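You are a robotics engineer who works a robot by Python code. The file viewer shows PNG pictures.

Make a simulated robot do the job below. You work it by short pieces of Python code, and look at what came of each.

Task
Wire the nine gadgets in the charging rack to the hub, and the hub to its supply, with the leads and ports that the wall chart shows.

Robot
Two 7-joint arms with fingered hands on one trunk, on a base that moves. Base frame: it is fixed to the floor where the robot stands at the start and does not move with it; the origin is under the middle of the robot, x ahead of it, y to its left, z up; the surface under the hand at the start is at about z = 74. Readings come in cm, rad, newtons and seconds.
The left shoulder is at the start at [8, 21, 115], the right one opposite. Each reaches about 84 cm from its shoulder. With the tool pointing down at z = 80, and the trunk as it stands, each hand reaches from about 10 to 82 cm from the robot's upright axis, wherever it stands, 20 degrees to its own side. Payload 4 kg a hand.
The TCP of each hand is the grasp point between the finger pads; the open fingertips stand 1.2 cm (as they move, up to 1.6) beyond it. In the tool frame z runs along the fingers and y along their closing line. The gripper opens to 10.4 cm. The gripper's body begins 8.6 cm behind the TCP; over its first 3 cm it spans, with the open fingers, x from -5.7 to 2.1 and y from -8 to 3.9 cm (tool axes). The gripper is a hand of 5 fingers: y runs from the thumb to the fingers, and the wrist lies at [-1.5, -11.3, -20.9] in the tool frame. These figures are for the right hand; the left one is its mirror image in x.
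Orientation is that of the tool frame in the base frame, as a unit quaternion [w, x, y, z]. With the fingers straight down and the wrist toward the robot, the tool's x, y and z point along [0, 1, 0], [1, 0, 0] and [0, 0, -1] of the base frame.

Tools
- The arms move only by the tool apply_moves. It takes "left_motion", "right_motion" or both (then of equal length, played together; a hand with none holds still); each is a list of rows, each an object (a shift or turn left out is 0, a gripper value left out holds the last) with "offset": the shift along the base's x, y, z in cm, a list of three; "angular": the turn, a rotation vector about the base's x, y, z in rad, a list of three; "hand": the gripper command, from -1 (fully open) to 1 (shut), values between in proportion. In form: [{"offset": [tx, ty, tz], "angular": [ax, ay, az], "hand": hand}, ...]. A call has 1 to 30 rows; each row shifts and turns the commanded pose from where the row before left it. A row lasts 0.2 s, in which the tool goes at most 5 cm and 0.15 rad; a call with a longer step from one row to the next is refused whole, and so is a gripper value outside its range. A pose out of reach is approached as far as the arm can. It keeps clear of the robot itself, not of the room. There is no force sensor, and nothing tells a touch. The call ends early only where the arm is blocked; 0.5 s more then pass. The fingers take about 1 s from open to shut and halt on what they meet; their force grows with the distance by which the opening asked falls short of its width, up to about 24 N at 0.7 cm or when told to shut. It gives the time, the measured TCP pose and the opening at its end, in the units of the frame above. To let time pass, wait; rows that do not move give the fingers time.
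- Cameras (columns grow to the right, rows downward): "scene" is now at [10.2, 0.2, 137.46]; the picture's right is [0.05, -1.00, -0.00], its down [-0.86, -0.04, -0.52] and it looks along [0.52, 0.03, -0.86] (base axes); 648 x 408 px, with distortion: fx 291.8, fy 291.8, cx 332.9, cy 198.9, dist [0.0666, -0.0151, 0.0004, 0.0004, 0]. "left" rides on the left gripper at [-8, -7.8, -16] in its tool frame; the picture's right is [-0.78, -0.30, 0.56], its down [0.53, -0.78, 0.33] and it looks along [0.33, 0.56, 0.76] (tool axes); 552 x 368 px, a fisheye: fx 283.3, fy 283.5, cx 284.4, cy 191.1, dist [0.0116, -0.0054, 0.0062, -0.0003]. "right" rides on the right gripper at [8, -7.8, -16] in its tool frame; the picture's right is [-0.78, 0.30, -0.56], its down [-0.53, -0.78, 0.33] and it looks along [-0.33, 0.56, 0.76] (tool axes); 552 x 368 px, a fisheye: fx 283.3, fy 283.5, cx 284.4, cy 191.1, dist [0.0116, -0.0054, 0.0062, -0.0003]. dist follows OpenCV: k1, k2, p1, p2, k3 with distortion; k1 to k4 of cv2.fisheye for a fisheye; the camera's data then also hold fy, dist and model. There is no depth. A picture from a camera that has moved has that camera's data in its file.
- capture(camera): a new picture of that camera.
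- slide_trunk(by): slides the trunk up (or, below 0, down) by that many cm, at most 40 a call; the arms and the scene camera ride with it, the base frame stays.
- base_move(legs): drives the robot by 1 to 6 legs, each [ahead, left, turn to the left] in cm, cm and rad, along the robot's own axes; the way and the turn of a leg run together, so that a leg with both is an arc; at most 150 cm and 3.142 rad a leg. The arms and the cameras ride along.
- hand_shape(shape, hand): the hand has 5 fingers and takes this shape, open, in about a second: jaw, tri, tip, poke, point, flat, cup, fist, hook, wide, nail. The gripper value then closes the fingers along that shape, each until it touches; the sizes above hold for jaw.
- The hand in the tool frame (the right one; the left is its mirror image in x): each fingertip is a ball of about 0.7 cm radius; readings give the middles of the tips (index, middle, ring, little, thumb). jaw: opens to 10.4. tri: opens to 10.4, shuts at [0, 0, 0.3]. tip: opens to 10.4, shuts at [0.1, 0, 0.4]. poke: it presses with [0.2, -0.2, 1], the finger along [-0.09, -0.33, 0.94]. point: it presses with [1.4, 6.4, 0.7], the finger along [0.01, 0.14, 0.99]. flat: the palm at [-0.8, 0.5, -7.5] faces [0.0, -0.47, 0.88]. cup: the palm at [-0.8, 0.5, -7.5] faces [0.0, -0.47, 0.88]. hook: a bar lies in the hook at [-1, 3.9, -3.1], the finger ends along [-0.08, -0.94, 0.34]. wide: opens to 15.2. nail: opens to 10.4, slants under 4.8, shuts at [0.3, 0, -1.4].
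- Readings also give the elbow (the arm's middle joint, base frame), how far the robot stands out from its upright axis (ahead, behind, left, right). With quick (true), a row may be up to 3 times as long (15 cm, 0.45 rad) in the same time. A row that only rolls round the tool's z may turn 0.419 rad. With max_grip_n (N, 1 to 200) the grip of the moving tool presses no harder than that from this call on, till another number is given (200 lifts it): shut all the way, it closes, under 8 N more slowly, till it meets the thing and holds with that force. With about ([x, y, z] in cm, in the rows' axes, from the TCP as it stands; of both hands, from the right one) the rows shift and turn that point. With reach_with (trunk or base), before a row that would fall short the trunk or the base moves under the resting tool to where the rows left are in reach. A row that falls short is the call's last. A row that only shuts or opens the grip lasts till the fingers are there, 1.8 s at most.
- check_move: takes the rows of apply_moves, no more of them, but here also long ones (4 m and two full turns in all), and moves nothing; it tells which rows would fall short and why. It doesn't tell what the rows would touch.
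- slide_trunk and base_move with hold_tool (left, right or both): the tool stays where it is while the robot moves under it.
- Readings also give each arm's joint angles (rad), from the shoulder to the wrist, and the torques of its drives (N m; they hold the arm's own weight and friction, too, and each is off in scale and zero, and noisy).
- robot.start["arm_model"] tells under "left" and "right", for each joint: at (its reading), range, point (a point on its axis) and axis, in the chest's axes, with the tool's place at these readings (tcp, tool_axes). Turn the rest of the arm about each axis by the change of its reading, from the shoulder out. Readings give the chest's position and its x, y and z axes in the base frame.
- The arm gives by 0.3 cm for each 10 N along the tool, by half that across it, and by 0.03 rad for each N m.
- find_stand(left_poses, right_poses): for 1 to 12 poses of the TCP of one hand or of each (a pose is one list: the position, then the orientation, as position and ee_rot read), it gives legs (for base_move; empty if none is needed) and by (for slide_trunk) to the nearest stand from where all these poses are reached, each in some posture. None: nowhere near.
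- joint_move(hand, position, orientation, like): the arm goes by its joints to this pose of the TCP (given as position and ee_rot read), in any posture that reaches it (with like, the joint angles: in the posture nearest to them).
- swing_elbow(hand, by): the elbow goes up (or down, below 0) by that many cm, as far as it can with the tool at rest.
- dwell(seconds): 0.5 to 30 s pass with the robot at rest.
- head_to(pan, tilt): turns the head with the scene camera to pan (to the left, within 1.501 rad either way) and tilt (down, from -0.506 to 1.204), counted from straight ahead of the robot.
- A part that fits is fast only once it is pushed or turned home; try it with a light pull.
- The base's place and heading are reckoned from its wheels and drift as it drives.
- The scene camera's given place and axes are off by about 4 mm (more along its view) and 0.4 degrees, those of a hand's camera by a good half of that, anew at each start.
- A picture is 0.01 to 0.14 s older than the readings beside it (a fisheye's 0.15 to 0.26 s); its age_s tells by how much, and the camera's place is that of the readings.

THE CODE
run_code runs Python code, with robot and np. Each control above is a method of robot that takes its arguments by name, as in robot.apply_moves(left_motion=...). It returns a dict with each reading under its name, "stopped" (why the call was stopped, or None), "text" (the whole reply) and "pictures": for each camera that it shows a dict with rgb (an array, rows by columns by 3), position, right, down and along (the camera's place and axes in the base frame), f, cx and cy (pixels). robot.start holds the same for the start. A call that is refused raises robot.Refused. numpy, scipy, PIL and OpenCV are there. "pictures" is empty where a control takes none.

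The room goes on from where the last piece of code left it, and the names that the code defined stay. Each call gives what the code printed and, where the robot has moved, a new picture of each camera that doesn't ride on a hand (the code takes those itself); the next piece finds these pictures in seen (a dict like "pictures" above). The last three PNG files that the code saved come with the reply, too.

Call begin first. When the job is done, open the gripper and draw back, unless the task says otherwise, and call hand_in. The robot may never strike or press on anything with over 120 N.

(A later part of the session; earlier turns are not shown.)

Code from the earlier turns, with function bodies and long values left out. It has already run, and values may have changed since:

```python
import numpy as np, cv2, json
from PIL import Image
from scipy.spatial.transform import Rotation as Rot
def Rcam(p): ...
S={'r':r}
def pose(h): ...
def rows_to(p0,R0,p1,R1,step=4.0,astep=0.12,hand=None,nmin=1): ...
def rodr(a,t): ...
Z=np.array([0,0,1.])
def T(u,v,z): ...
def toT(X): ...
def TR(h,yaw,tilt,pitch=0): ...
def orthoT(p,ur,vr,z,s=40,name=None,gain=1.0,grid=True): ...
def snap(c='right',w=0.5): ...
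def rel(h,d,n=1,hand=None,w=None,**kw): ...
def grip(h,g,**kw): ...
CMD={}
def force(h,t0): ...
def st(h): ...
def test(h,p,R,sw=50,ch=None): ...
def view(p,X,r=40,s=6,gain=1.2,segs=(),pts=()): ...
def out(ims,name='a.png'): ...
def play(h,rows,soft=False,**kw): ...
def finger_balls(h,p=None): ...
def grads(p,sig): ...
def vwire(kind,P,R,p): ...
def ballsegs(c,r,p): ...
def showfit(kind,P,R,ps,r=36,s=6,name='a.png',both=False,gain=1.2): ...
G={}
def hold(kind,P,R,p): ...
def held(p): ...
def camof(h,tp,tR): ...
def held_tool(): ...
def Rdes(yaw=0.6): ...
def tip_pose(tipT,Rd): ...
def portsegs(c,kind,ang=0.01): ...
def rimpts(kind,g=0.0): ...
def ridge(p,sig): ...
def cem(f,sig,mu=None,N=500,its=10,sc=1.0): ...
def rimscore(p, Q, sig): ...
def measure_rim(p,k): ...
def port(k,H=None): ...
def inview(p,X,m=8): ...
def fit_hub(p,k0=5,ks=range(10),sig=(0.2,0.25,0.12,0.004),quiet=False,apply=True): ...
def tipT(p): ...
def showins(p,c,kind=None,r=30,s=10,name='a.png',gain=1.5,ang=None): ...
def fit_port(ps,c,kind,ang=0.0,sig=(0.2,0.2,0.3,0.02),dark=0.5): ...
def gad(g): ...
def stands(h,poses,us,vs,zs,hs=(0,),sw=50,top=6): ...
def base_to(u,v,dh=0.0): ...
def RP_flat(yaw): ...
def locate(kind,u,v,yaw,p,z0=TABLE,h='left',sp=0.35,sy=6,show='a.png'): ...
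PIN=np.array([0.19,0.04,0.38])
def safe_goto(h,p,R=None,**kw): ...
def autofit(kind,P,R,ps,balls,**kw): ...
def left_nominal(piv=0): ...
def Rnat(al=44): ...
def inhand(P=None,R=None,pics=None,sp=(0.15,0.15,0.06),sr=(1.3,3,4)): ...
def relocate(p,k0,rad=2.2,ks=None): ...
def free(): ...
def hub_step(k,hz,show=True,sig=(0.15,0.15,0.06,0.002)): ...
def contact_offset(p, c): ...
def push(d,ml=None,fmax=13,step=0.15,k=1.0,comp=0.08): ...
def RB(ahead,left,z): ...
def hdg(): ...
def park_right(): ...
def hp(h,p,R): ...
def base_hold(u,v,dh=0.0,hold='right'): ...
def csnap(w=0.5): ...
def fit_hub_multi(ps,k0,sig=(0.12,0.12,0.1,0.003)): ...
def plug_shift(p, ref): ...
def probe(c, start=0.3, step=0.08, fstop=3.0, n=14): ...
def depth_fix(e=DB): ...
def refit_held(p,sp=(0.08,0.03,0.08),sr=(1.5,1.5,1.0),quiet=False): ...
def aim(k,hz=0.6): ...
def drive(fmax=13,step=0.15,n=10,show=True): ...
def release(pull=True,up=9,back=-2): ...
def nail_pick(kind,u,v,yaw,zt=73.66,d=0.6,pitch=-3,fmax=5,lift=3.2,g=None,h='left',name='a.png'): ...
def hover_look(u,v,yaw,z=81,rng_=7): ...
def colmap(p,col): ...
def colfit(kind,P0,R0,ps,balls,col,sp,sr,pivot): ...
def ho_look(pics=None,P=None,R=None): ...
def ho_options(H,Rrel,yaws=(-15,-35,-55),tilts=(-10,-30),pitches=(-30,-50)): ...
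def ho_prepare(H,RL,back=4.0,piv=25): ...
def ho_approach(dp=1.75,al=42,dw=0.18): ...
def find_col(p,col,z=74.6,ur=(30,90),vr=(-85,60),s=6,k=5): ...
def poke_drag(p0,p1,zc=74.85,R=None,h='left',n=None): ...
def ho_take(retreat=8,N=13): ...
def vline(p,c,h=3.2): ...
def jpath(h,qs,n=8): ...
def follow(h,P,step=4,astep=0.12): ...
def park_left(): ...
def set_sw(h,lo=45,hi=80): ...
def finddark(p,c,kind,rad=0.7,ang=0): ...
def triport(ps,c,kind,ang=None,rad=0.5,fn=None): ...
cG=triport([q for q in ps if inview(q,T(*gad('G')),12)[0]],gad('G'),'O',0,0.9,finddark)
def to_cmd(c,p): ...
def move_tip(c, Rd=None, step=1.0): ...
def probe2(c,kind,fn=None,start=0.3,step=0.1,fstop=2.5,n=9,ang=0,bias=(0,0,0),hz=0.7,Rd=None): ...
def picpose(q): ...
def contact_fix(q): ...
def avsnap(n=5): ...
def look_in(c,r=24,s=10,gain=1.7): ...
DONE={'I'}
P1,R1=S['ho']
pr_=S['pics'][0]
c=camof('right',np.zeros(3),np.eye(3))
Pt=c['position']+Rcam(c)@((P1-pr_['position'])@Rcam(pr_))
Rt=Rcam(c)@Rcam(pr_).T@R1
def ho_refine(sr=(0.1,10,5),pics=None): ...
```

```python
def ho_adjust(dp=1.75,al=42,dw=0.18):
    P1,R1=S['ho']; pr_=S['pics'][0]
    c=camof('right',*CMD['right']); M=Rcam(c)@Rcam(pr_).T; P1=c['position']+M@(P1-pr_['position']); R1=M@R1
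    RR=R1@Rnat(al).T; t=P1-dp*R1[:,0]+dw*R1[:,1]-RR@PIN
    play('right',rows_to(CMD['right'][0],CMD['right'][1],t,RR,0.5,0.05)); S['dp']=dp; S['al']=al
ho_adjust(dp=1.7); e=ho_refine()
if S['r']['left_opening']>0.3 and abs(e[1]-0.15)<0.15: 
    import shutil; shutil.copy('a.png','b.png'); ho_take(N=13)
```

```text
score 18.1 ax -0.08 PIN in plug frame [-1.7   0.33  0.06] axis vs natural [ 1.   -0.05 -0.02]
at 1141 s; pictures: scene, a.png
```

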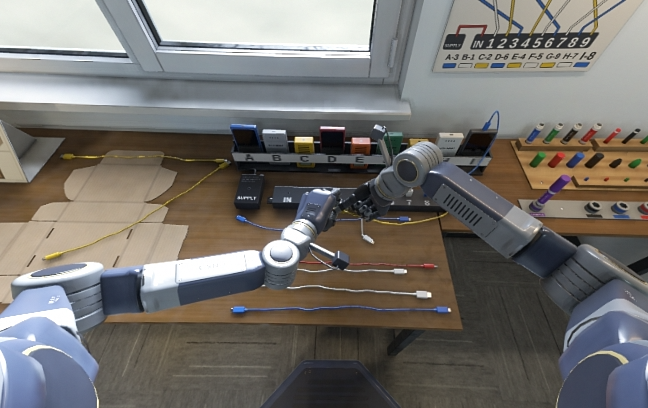

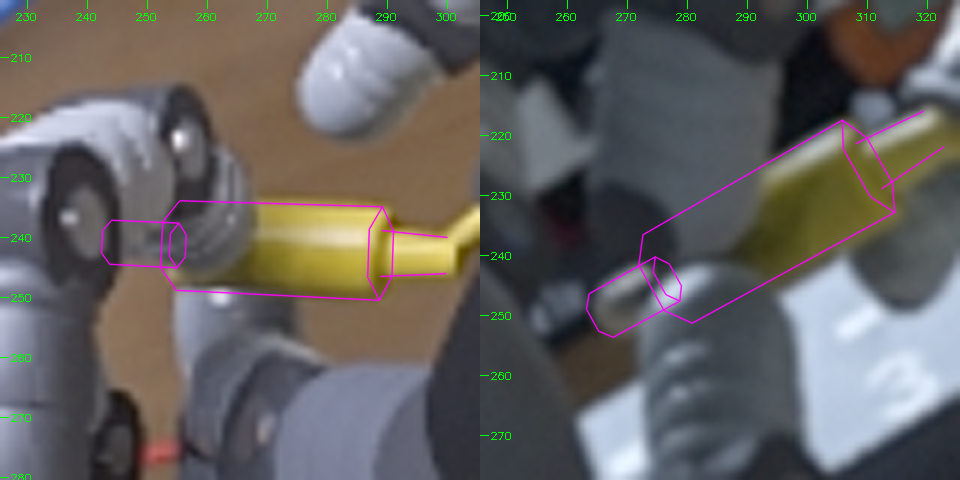

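```python
R1=S['ho'][1]; play('right',[{'offset':(-0.08*R1[:,1]).tolist()}]); ho_take(N=13)
```

```text
right grip 0.49 [0.08, 0.87, 0.4] [0.04, -1.12, 0.3]
open 0.49 score 33.5 ax -0.23 pinch [0.01 0.19 0.51] rot vs natural [ 0.    1.05 -0.95]
at 1148 s; pictures: scene, a.png
```

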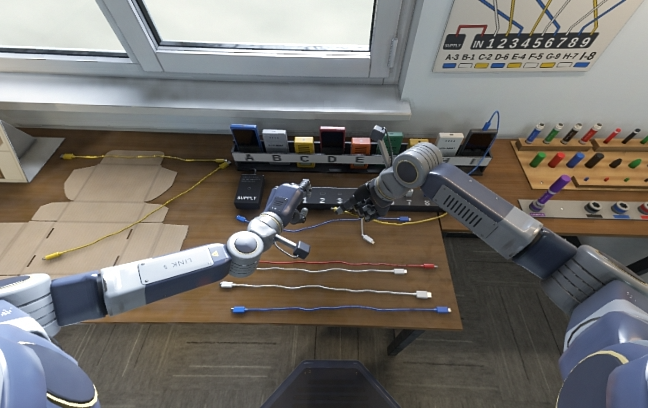

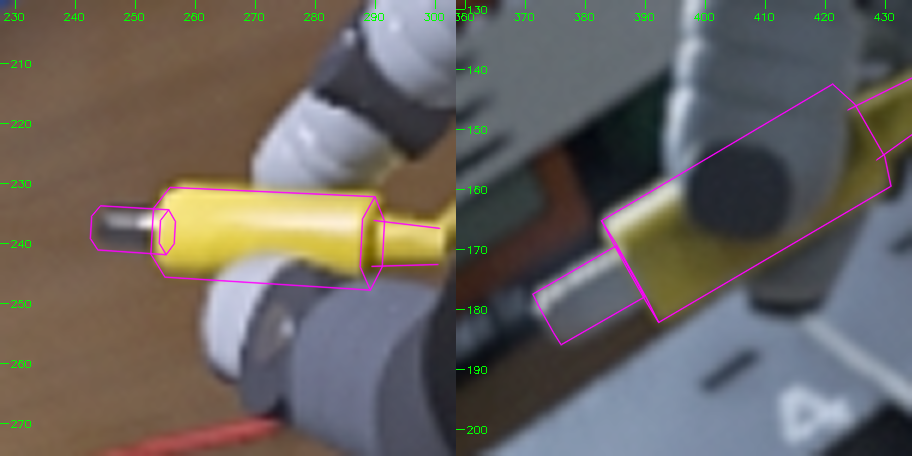

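```python
def inhand_avg(n=3):
    Ps=[G['P'].copy()]; Rs=[G['R'].copy()]
    for i in range(n):
        rel('left',[(0,0.6,0.6),(-0.6,0,0.6),(0,0.6,0)][i%3]); rel('right',(0,0,0.5)); pl_=snap('left'); pr_=snap('right',0); P,R=held(pr_)
        P,R=autofit(G['kind'],P,R,[pr_,pl_],finger_balls('right'),sp=(0.1,0.15,0.06),sr=(0.5,1.5,2),pivot=(-1.75,0,0),quiet=True,sax=0.12,N=300)
        hold(G['kind'],P,R,pr_); Ps.append(G['P'].copy()); Rs.append(G['R'].copy())
    print('depths',np.round([np.linalg.norm(a) for a in Ps],2)); G['P']=G['P']*np.mean([np.linalg.norm(a) for a in Ps])/np.linalg.norm(G['P'])
    G['R']=Rot.from_matrix(np.array(Rs)).mean().as_matrix(); depth_fix()
inhand_avg(); park_left()
safe_goto('right',T(56,-50,98),step=2.5)
tp,tR=tip_pose(cG+[-4,0,9],Rdes(0))
safe_goto('right',T(63,-60,101),tR,step=2,astep=0.08); set_sw('right',45,75)
safe_goto('right',tp,tR,step=2); st('right'); p=snap('right')
Image.fromarray(p['rgb']).resize((1104,736),Image.LANCZOS).save('b.png')
```

```text
depths [20.87 20.79 20.73 20.76]
right tcp [ 63.02 -59.99 101.07] q [ 0.42  1.18 -1.38  1.46  0.12 -1.78  0.66] elb [ 35.34 -71.85 111.56] sw 67 open 0.5
right tcp [ 72.52 -63.54  97.71] q [ 0.31  1.21 -1.32  1.    0.12 -1.42  0.6 ] elb [ 36.84 -69.29 112.02] sw 68 open 0.5
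at 1166 s; pictures: scene, b.png
```

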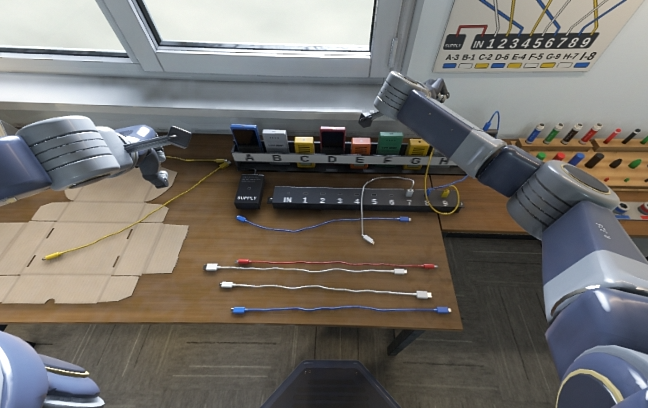

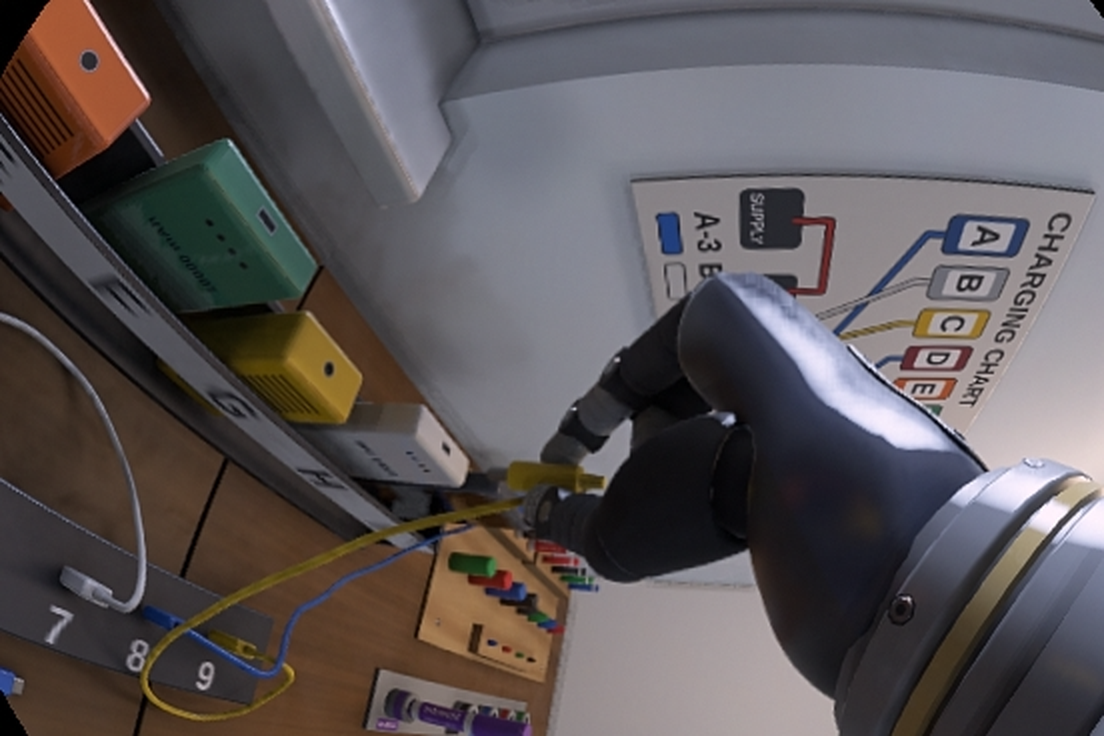

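```python
def survey(c0,kind,fn,offs=((-1,-1,10),(0,0,6),(-4,-1,4.5),(-4,-1,2),(0,0,2.2)),ang=0,rad=0.9,first=None,others=()):
    ps=[first] if first is not None else []
    for d in offs: ps.append(move_tip(np.array(c0)+d,step=1.5))
    X=triport(ps,np.array(c0),kind,ang,rad,fn); p=ps[-1]
    refit_held(p,sp=(0.06,0.02,0.08),sr=(0.5,3,0.5)); refit_held(p,sp=(0.06,0.02,0.08),sr=(0.5,1.5,0.5),quiet=True); P,R=held(p)
    print('tilt',toT(R[:,0]),'yaw',np.degrees(np.arctan2(-toT(R[:,1])[0],toT(R[:,1])[1])))
    a=[view(q,T(*X),20,6,1.5,segs=[(portsegs(X,kind,ang),(0,255,0))]) for q in ps[-6:]]; a+=[a[0]*0]*(6-len(a))
    b=view(p,T(*X)+Z*2,40,6,1.5,segs=[(vwire(G['kind'],P,R,p),(255,0,255))])
    Image.fromarray(np.hstack([np.vstack([np.hstack(a[:3]),np.hstack(a[3:])]),b])).save('a.png'); S['ps']=ps; return X
cG=survey([76.73,-63.2,85.83],'O',finddark,first=p)
```

```text
tri [ 77.13 -63.29  85.55] d [ 0.4  -0.09 -0.28] res [0.047, 0.017, 0.074, 0.046, 0.075, 0.019] sc [64, 63, 60, 63, 57, 61]
autofit shift [-0.03 -0.   -0.05] rot [-0.   -1.59 -0.09] ax 0.00 score 14.0
tilt [ 0.03 -0.01 -1.  ] yaw 0.12572622311216242
at 1176 s; pictures: scene, a.png
```

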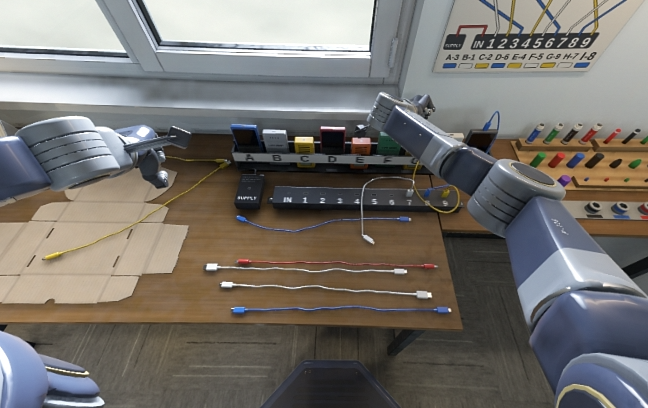

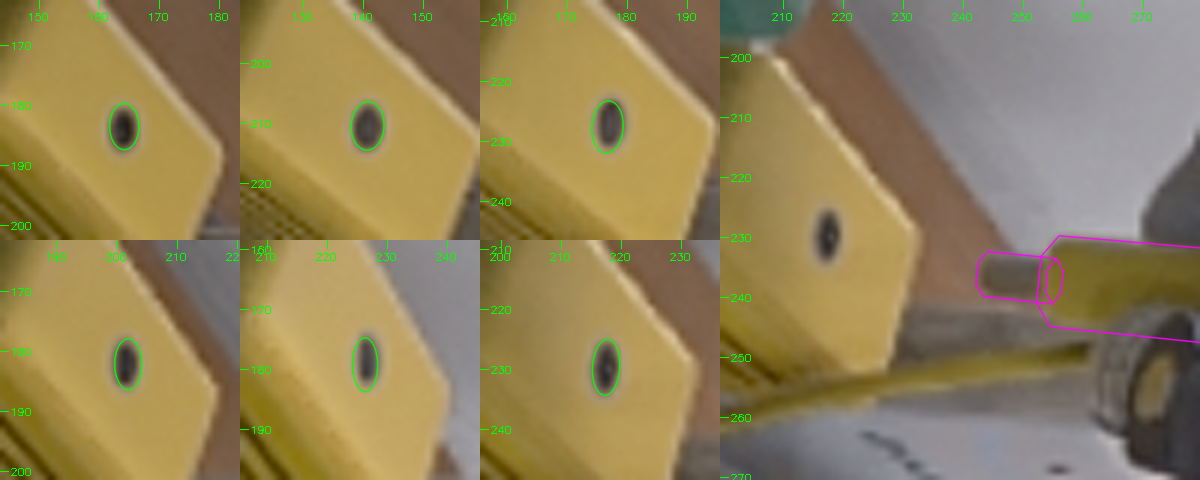

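```python
def probe3(c,kind,fn=None,start=0.3,step=0.1,fstop=2.5,n=9,ang=0,bias=(0,0,0),Rd=None,gain=1.5):
    c=np.array(c,float); move_tip(c+[0,0,1.8],Rd); D=[];W=[]
    for i in range(4):
        rel('right',(0,0,-0.28)); p=csnap(); m=picpose(p); D.append(tipT(m)-tipT(p))
    d=np.mean(D,0); cc=c-d; S['dpc']=d      # target in the commanded frame
    refit_held(p,sp=(0.06,0.02,0.08),sr=(0.5,2,0.5),quiet=True)
    q,sc=(fn or finddark)(p,cc,kind,0.35,ang); print('pic-CMD sd',np.std(D,0),'local',q-cc,round(sc),'tilt',toT(held(p)[1][:,0])); S['pre']=p
    log=probe(q+bias,start=start,step=step,fstop=fstop,n=n); l=S['last']; P,R=held(p)
    out([view(p,T(*q)+Z*0.6,24,12,gain,segs=[(vwire(G['kind'],P,R,p),(255,0,255)),(portsegs(q,kind,ang),(0,255,0))]),view(l,T(*q)+Z*0.6,24,12,gain)]); return q
q=probe3(cG,'O',Rd=Rdes(0))
```

```text
pic-CMD sd [0.04 0.04 0.02] local [-0.13  0.15  0.  ] 46 tilt [ 0. -0. -1.]
[[ 0.2   0.1   0.  ]
 [ 0.59 -0.17  1.37]
 [ 0.62  1.38  2.5 ]
 [ 0.12  0.   -0.5 ]]
at 1188 s; pictures: scene, a.png
```

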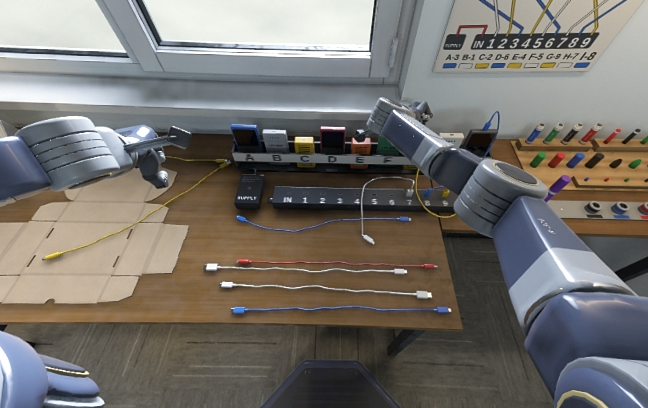

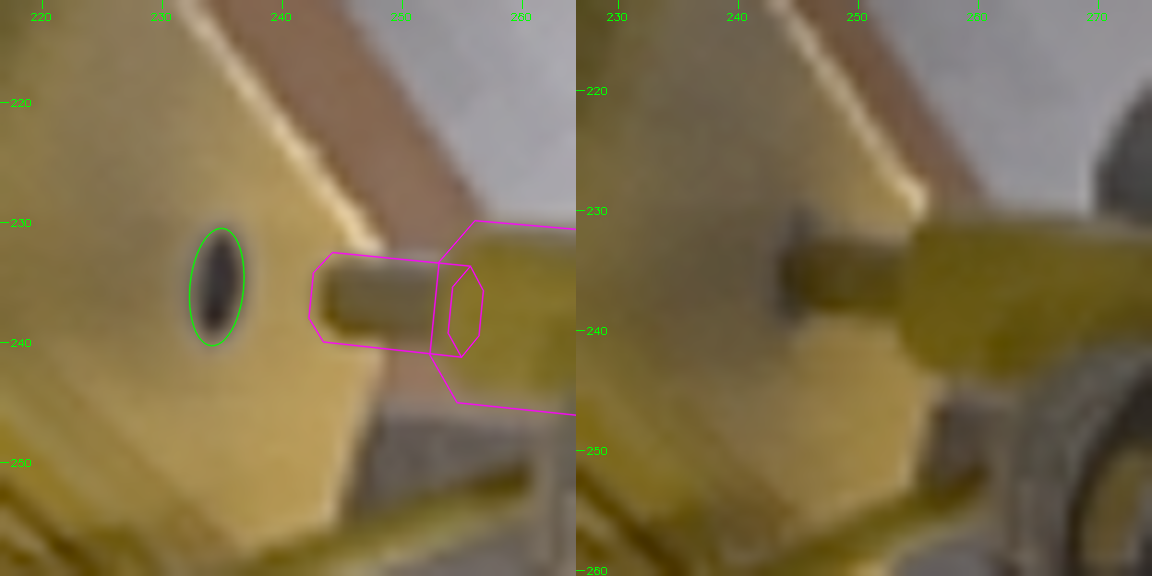

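```python
def steps(n,d=(0,0,-0.14),fmax=8,s=6,r=24,gain=1.6,cols=4):
    ims=[]; log=[]
    for i in range(n):
        rel('right',d); p=csnap(); f=force('right',S['t0']); log.append(f); S['last']=p; P,R=held(p)
        ims.append(view(p,P+Z*0.5,r,s,gain,segs=[(np.array([[P+T(0.5,0.4,0),P+T(0.5,0.4,2.4)]])+T(0.25,0.1,0)*(G['kind']=='O'),(0,255,0))]))
        if f[2]>fmax: break
    print(np.round(np.array(log).T,1),'thumb',S['r']['right_fingertips'][4],'idx',S['r']['right_fingertips'][0])
    cols=min(cols,len(ims)); ims+=[ims[0]*0]*(-len(ims)%cols); out([ims[i:i+cols] for i in range(0,len(ims),cols)])
steps(8,fmax=6)
```

```text
[[ 1.2  1.   0.   1.1  0.9  0.2  0.3]
 [-0.1  0.1  0.5 -0.1  0.1  0.2  0.4]
 [ 2.2  2.9  4.   4.3  5.1  5.8  7.2]] thumb [-0.13, -0.98, 0.34] idx [0.08, 0.87, 0.4]
at 1195 s; pictures: scene, a.png
```

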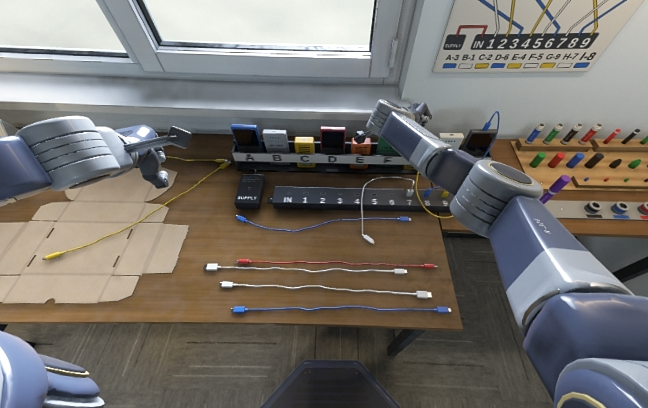

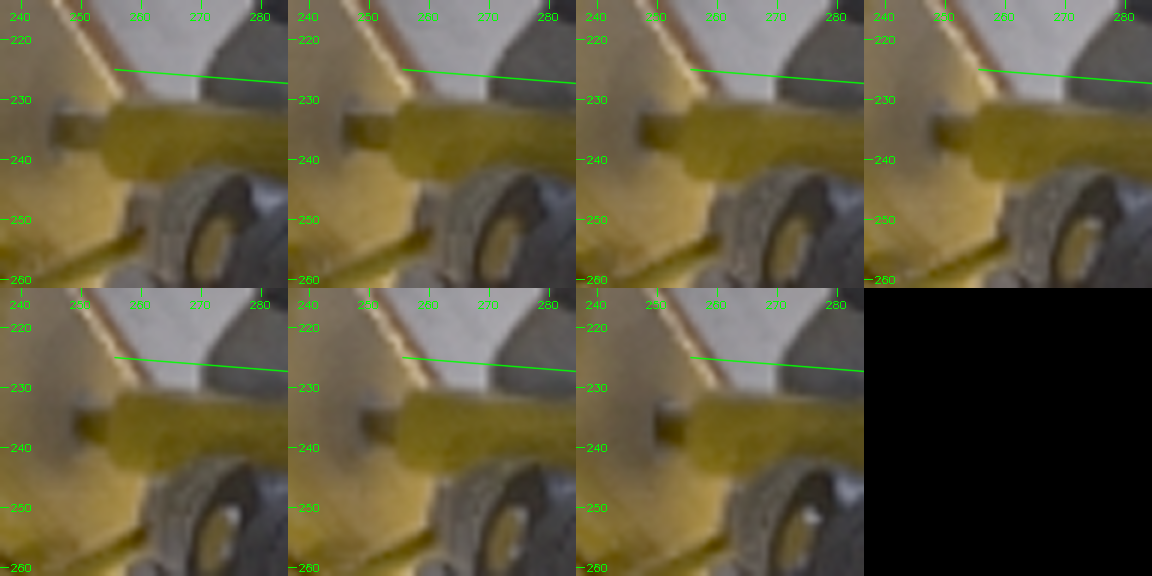

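```python
steps(8,fmax=12.5)
```

```text
[[ 0.9  0.8  1.5  1.9  2.5  0.6  0.9 -1.1]
 [ 0.3  0.2  0.2 -0.1 -0.7  0.2 -0.3  0.6]
 [ 8.2  9.6 10.5  8.2  8.9 10.4 12.  13.2]] thumb [-0.34, -0.97, 0.18] idx [0.1, 0.93, 0.43]
at 1202 s; pictures: scene, a.png
```

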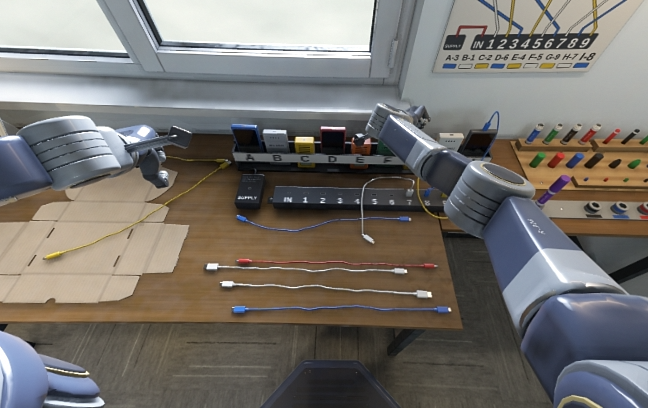

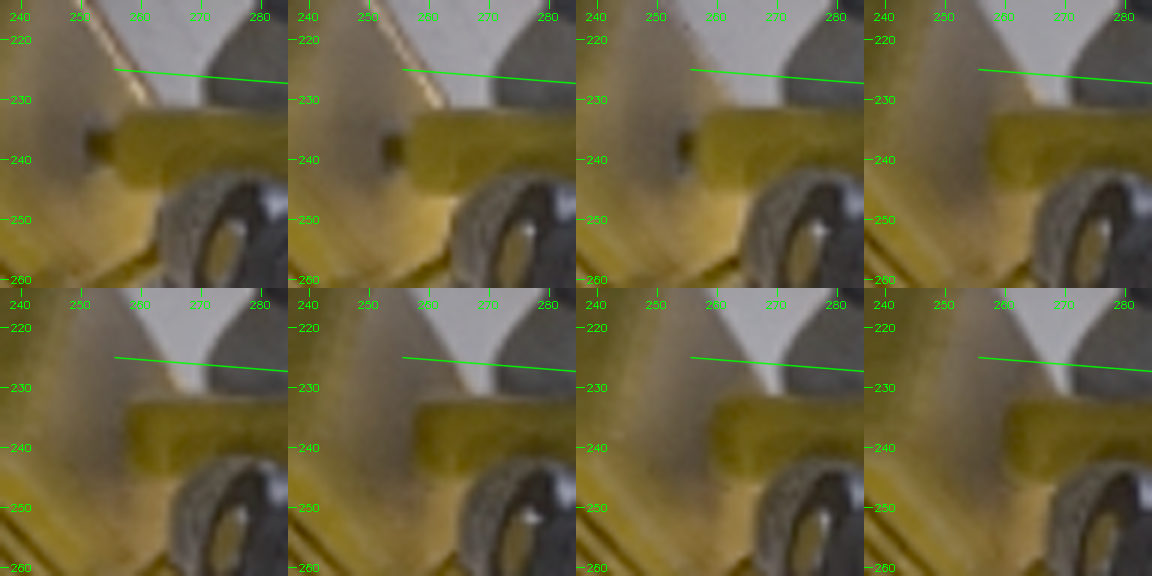

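```python
p=release(pull=False,up=10,back=-2); DONE.add('G')
safe_goto('right',T(62,-68,106),step=3); park_right(); set_sw('right')
p=snap('scene'); orthoT(p,(26,92),(-85,10),74.5,11,'b.png',gain=1.1)
```

```text
pull [11.3, 8.2, 6.6, 3.8, 1.0, -3.4]
right tcp [ 51.17 -67.83 106.11] q [ 1.52  1.16 -1.29  1.98  1.24 -1.05  0.26] elb [ 10.65 -85.85 110.62] sw 62 open 2.59
at 1220 s; pictures: scene, a.png, b.png
```

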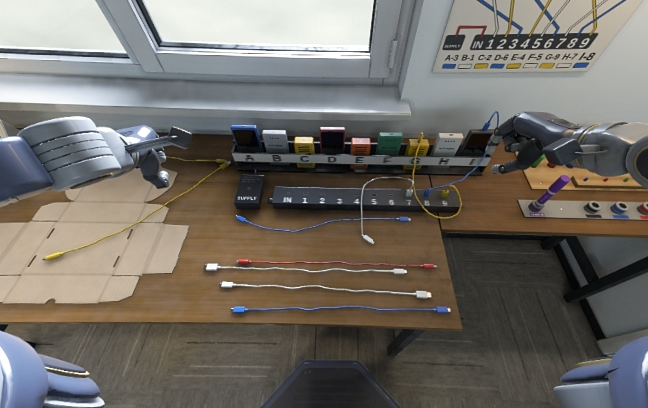

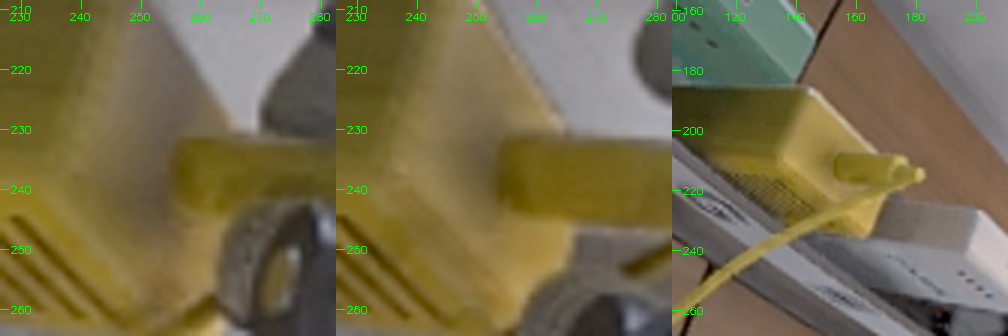

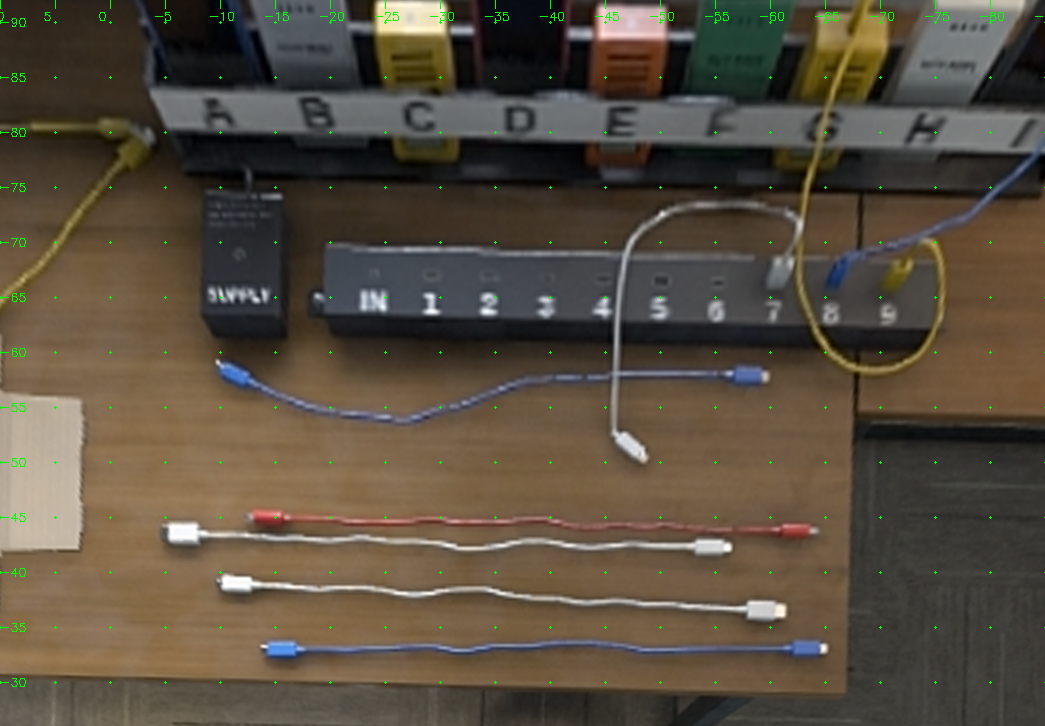

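```python
for yw in (-42,-90,-120,-145): print(yw,test('left',T(51,-42,74),TR('left',yw,0,-3),sw=70))
p=hover_look(50.8,-47.5,-42,rng_=8); set_sw('left'); p=snap('left')
u,v,yw=locate('C',50.0,-48.4,138,p,show='a.png')
```

```text
-42 (True, array([ 0.39,  0.84, -1.79,  1.28,  0.46, -0.6 ,  0.65]), 0.77, 70)
-90 (True, array([ 0.26,  0.91, -1.57,  0.91,  1.73, -0.79, -1.21]), 0.87, 71)
-120 (True, array([-0.06,  0.98, -1.36,  0.45,  1.87, -1.23, -1.85]), 0.41, 70)
-145 (False, array([-0.34,  1.08, -1.52,  0.03,  2.07, -1.49, -2.31]), 0.0, 87)
left tcp [ 53.5  -45.8   81.04] q [ 0.18  1.25 -1.99  1.33  0.67 -0.59  1.  ] elb [ 39.06  -9.87 114.49] sw 97 open 2.5
left tcp [ 53.33 -45.86  81.16] q [ 0.26  0.85 -1.5   1.34  0.55 -0.83  0.49] elb [ 32.28  -9.04 103.28] sw 59 open 2.5
plug at [ 49.97 -48.58  74.47] yaw 139.4 score 34.5
at 1227 s; pictures: scene, b.png, a.png
```

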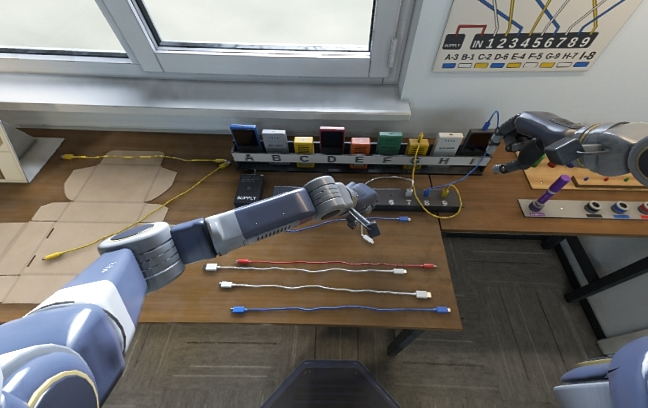

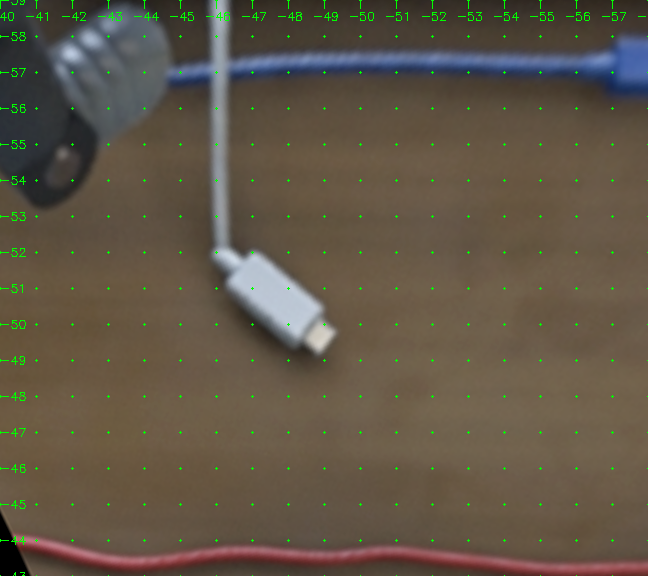

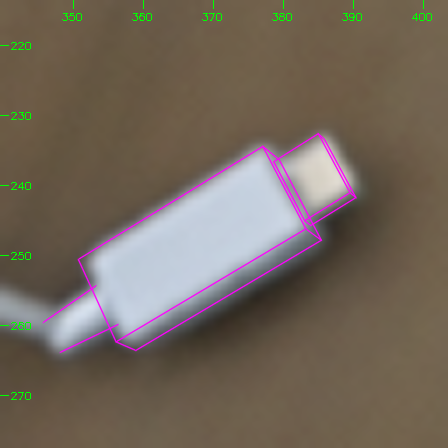

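```python
for yw_ in (-130,-140,-150): print(yw_,test('left',T(49.8,-35,74),TR('left',yw_,0,-3),sw=70))
a=RP_flat(yw)[:,0]; c=toT(T(u,v,0)-1.2*a)
nail_pick('C',c[0],c[1],yw-180,zt=73.2,d=0,g=0.6,lift=1.6)
if S['r']['left_opening']>0.6:
    safe_goto('left',T(49.8,-41,75),TR('left',-90,0,-3),step=1,astep=0.08); safe_goto('left',T(49.8,-35,75),TR('left',-138,0,-3),step=1,astep=0.08); st('left')
```

```text
-130 (True, array([ 0.12,  0.97, -1.41,  0.55,  1.8 , -1.38, -2.01]), 0.51, 71)
-140 (True, array([-0.01,  1.  , -1.34,  0.38,  1.75, -1.49, -2.18]), 0.35, 70)
-150 (True, array([-0.16,  1.04, -1.27,  0.18,  1.7 , -1.59, -2.39]), 0.14, 70)
touch: lag 0.00 0.23 [-0.62  0.72  3.48] [74.85 74.88]
grip 1.03
lifted, opening 0.85
left tcp [ 49.94 -34.92  75.11] q [ 0.07  1.03 -1.51  0.5   1.9  -1.45 -2.11] elb [ 36.6  -12.94 107.51] sw 78 open 0.69
at 1240 s; pictures: scene, a.png
```

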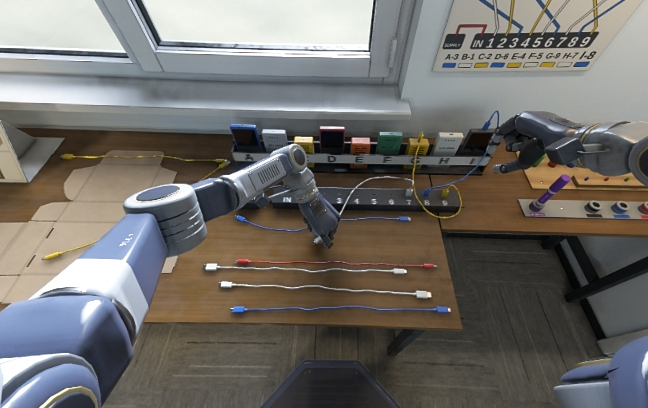

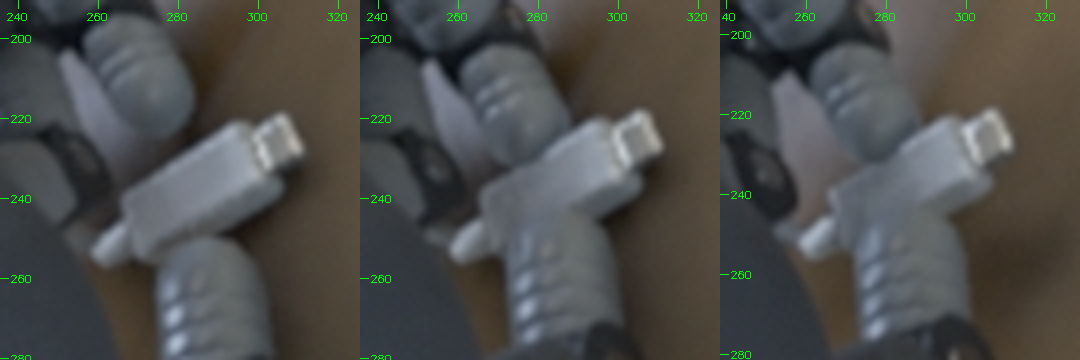

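```python
rel('left',(0,0,73.45-CMD['left'][0][2]),3); grip('left',0.6,max_grip_n=200); rel('left',(0,0,8),4)
safe_goto('left',T(50,-33,84),TR('left',-60,0,-3)); safe_goto('left',T(50,-33,84),TR('left',20,0,-3))
p=hover_look(49,-34,35); set_sw('left')
```

```text
left tcp [ 47.95 -31.1   81.04] q [ 0.34  0.5  -1.38  1.59 -0.2  -1.73  1.6 ] elb [ 24.12 -10.2   96.49] sw 35 open 2.01
left tcp [ 48.11 -31.06  81.04] q [ 0.33  0.89 -1.77  1.59  0.24 -1.73  1.99] elb [ 32.64  -7.46 104.21] sw 66 open 2.01
at 1253 s; pictures: scene, b.png
```

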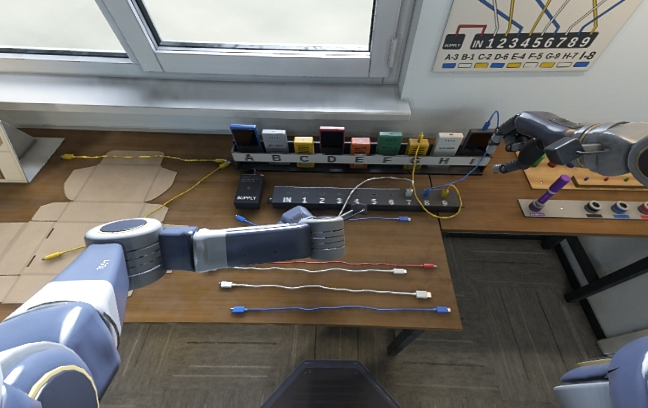

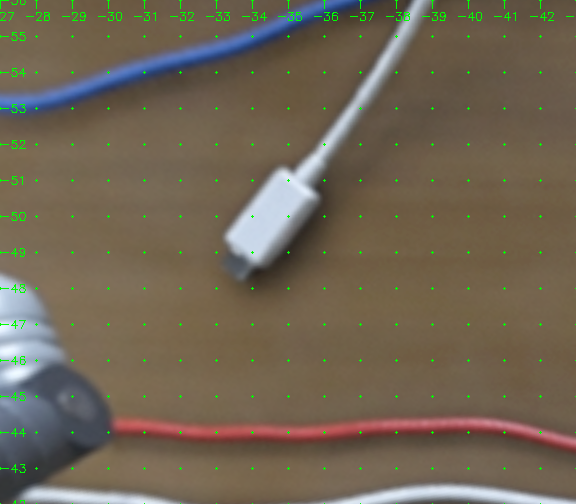

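```python
p=snap('left'); u,v,yw=locate('C',49.0,-33.8,52,p,show='b.png'); print(test('left',T(u,v,73.2),TR('left',yw,0,-3),sw=65))
nail_pick('C',u,v,yw,zt=73.2,d=0.7,g=0.6); st('left')
```

```text
plug at [ 49.   -33.67  74.48] yaw 52.9 score 34.8
(True, array([-0.01,  0.81, -1.61,  1.1 ,  0.31, -1.65,  2.25]), 0.35, 65)
touch: lag -0.12 0.15 [0.23 0.58 2.07] [74.71 74.73]
grip 1.05
lifted, opening 0.75
left tcp [ 49.4  -33.93  76.32] q [ 0.02  0.82 -1.55  1.2   0.28 -1.75  2.2 ] elb [ 33.07 -14.25 102.82] sw 61 open 0.75
at 1262 s; pictures: scene, b.png, a.png
```

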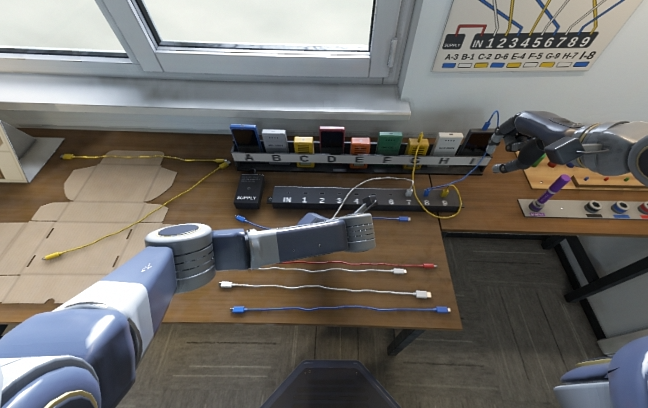

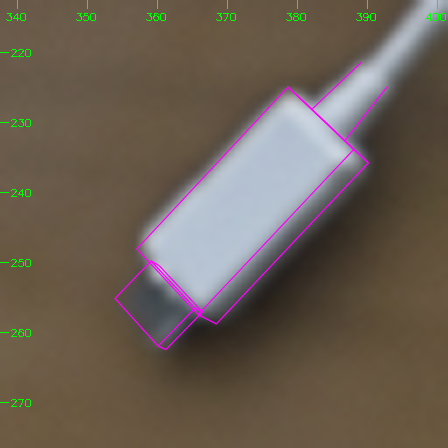

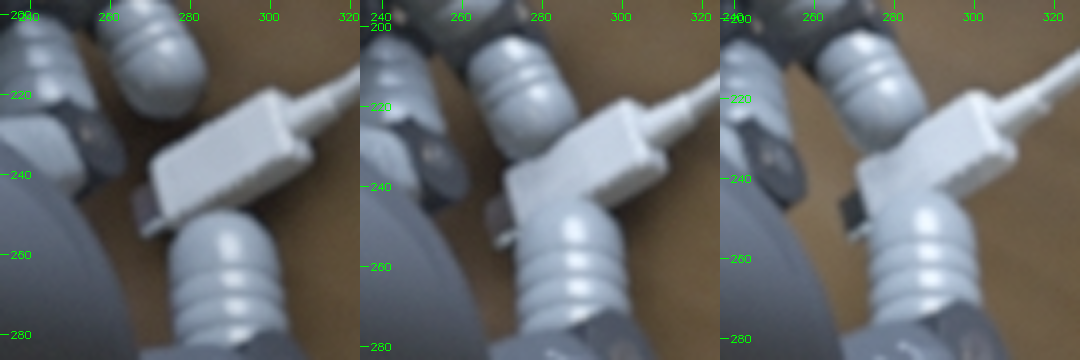

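```python
G['kind']='C'; G['col']='white'
ho_prepare(T(53,-36,86.5),TR('left',hdg()-12,-10,-35),piv=8)
```

```text
left tcp [ 53.02 -36.02  86.56] q [ 0.5   1.14 -2.3   1.73 -0.5  -1.2   2.25] elb [ 34.91  -2.27 111.59] sw 96 open 0.74
right tcp [ 54.61 -40.31  89.07] q [ 0.5   1.03 -1.32  1.11  1.5  -1.31  1.2 ] elb [ 32.31 -72.85 107.18] sw 61 open 2.91
score 19.0 in left tool [ 0.31 -0.07 -1.03] rot [ 0.81 12.64  0.13] ax -0.17 open 0.81
a [0.09 1.   0.  ]
right {'lit': [54, -47, 85], 'litk': [55, -50, 87], 'idxk': [61, -45, 88], 'thb': [58, -43, 94], 'wrist': [58, -55, 106], 'cam': [65, -46, 105]}
at 1271 s; pictures: scene, a.png
```

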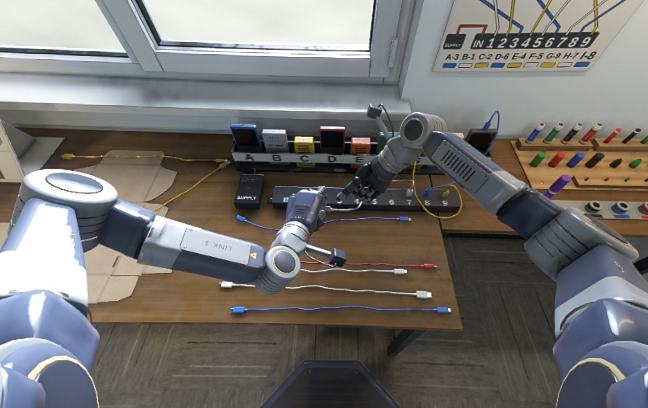

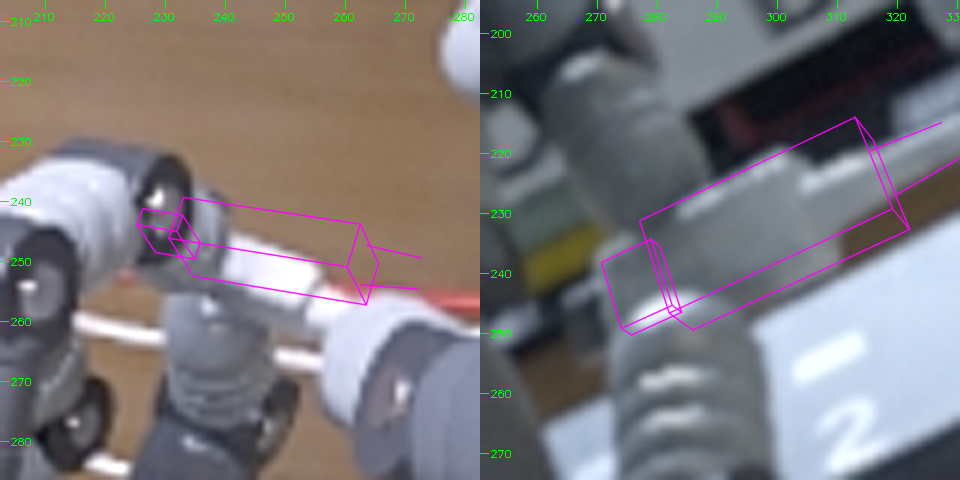

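```python
def ho_refit(pics=None,axs=(0.2,0.7),pvs=(-3,8,20)):
    if pics is None: pl_=snap('left'); pr_=snap('right',0)
    else: pr_,pl_=pics
    balls=finger_balls('left')+finger_balls('right'); best=None; pL,RLm=pose('left')
    for ax in axs:
        for pv in pvs:
            P0,R0=left_nominal(pv); P0=P0+ax*R0[:,0]-0.15*RLm[:,2]
            P,R=autofit(G['kind'],P0,R0,[pr_,pl_],balls,sp=(0.15,0.1,0.15),sr=(4,4,3),pivot=(-1.3,0,0),N=400,quiet=True,sax=0.12)
            if best is None or S['score']>best[0]: best=(S['score'],P,R,S['ax'])
    S['ax']=best[3]; P1,R1=best[1:3]; S['ho']=(P1,R1); S['pics']=(pr_,pl_)
    print('score %.1f'%best[0],'in left tool',(P1-pL)@RLm,'rot',np.degrees(Rot.from_matrix(RLm.T@R1).as_rotvec()),'ax %.2f'%best[3]); showfit(G['kind'],P1,R1,[pr_,pl_],r=40,s=6,gain=1.1)
ho_refit(S['pics'])
```

```text
score 25.8 in left tool [ 1.14 -0.18 -1.62] rot [-8.74 15.84  0.57] ax -0.43
at 1271 s; pictures: a.png
```

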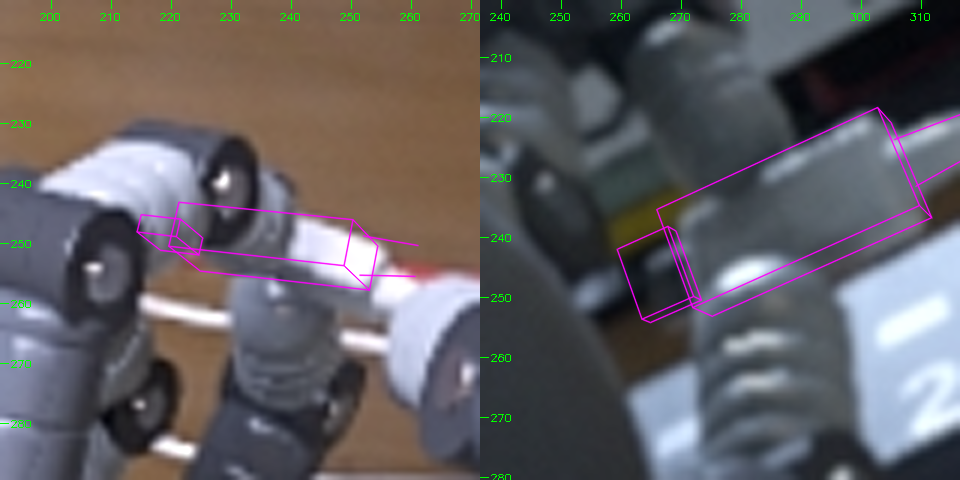

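```python
P1,R1=S['ho']; R0=R1@rodr(np.array([0,1.,0]),np.radians(-9)); S['ho']=(P1-1.9*R1[:,0]+1.9*R0[:,0],R0)
ho_approach(dp=1.9,al=42); e=ho_refine(sr=(3,10,3))
```

```text
left opening 0.81
score 21.7 ax -0.27 PIN in plug frame [-1.76  0.22  0.07] axis vs natural [1.   0.02 0.04]
at 1275 s; pictures: scene, b.png, a.png
```

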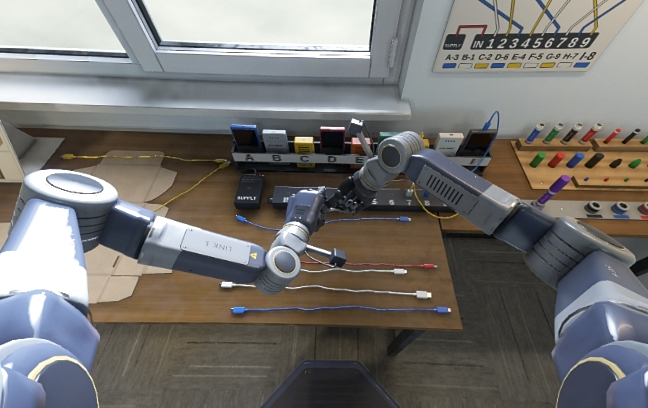

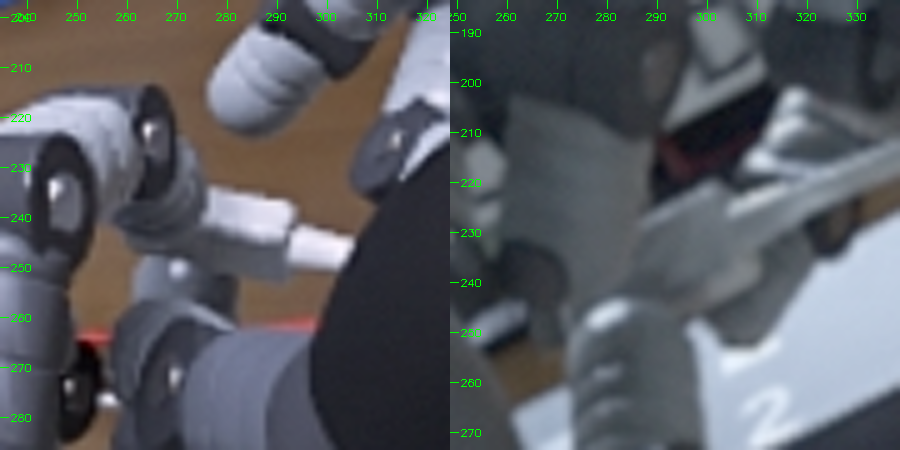

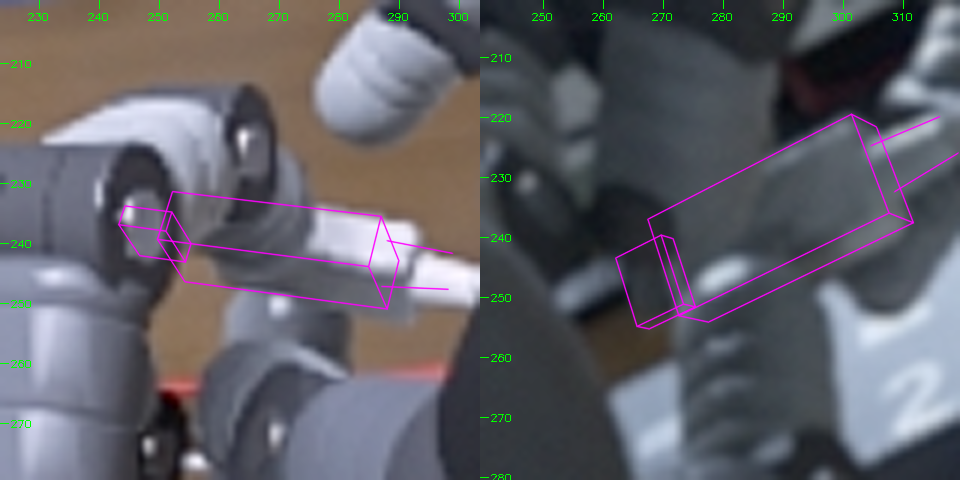

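```python
P1,R1=S['ho']; S['ho']=(P1-0.36*R1[:,0],R1); ho_adjust(dp=1.85)
a,b=snap('right'),snap('left',0); X=pose('right')[0]; out([view(a,X,45,5,1.2),view(b,X,45,5,1.6)],'b.png')
ho_take(N=13)
```

```text
right grip 0.14 [0.74, 0.64, 0.52] [-0.13, -0.68, 0.19]
open 0.11 score 25.9 ax -0.04 pinch [0.22 0.09 0.52] rot vs natural [ 0.28  2.25 -4.54]
at 1284 s; pictures: scene, b.png, a.png
```

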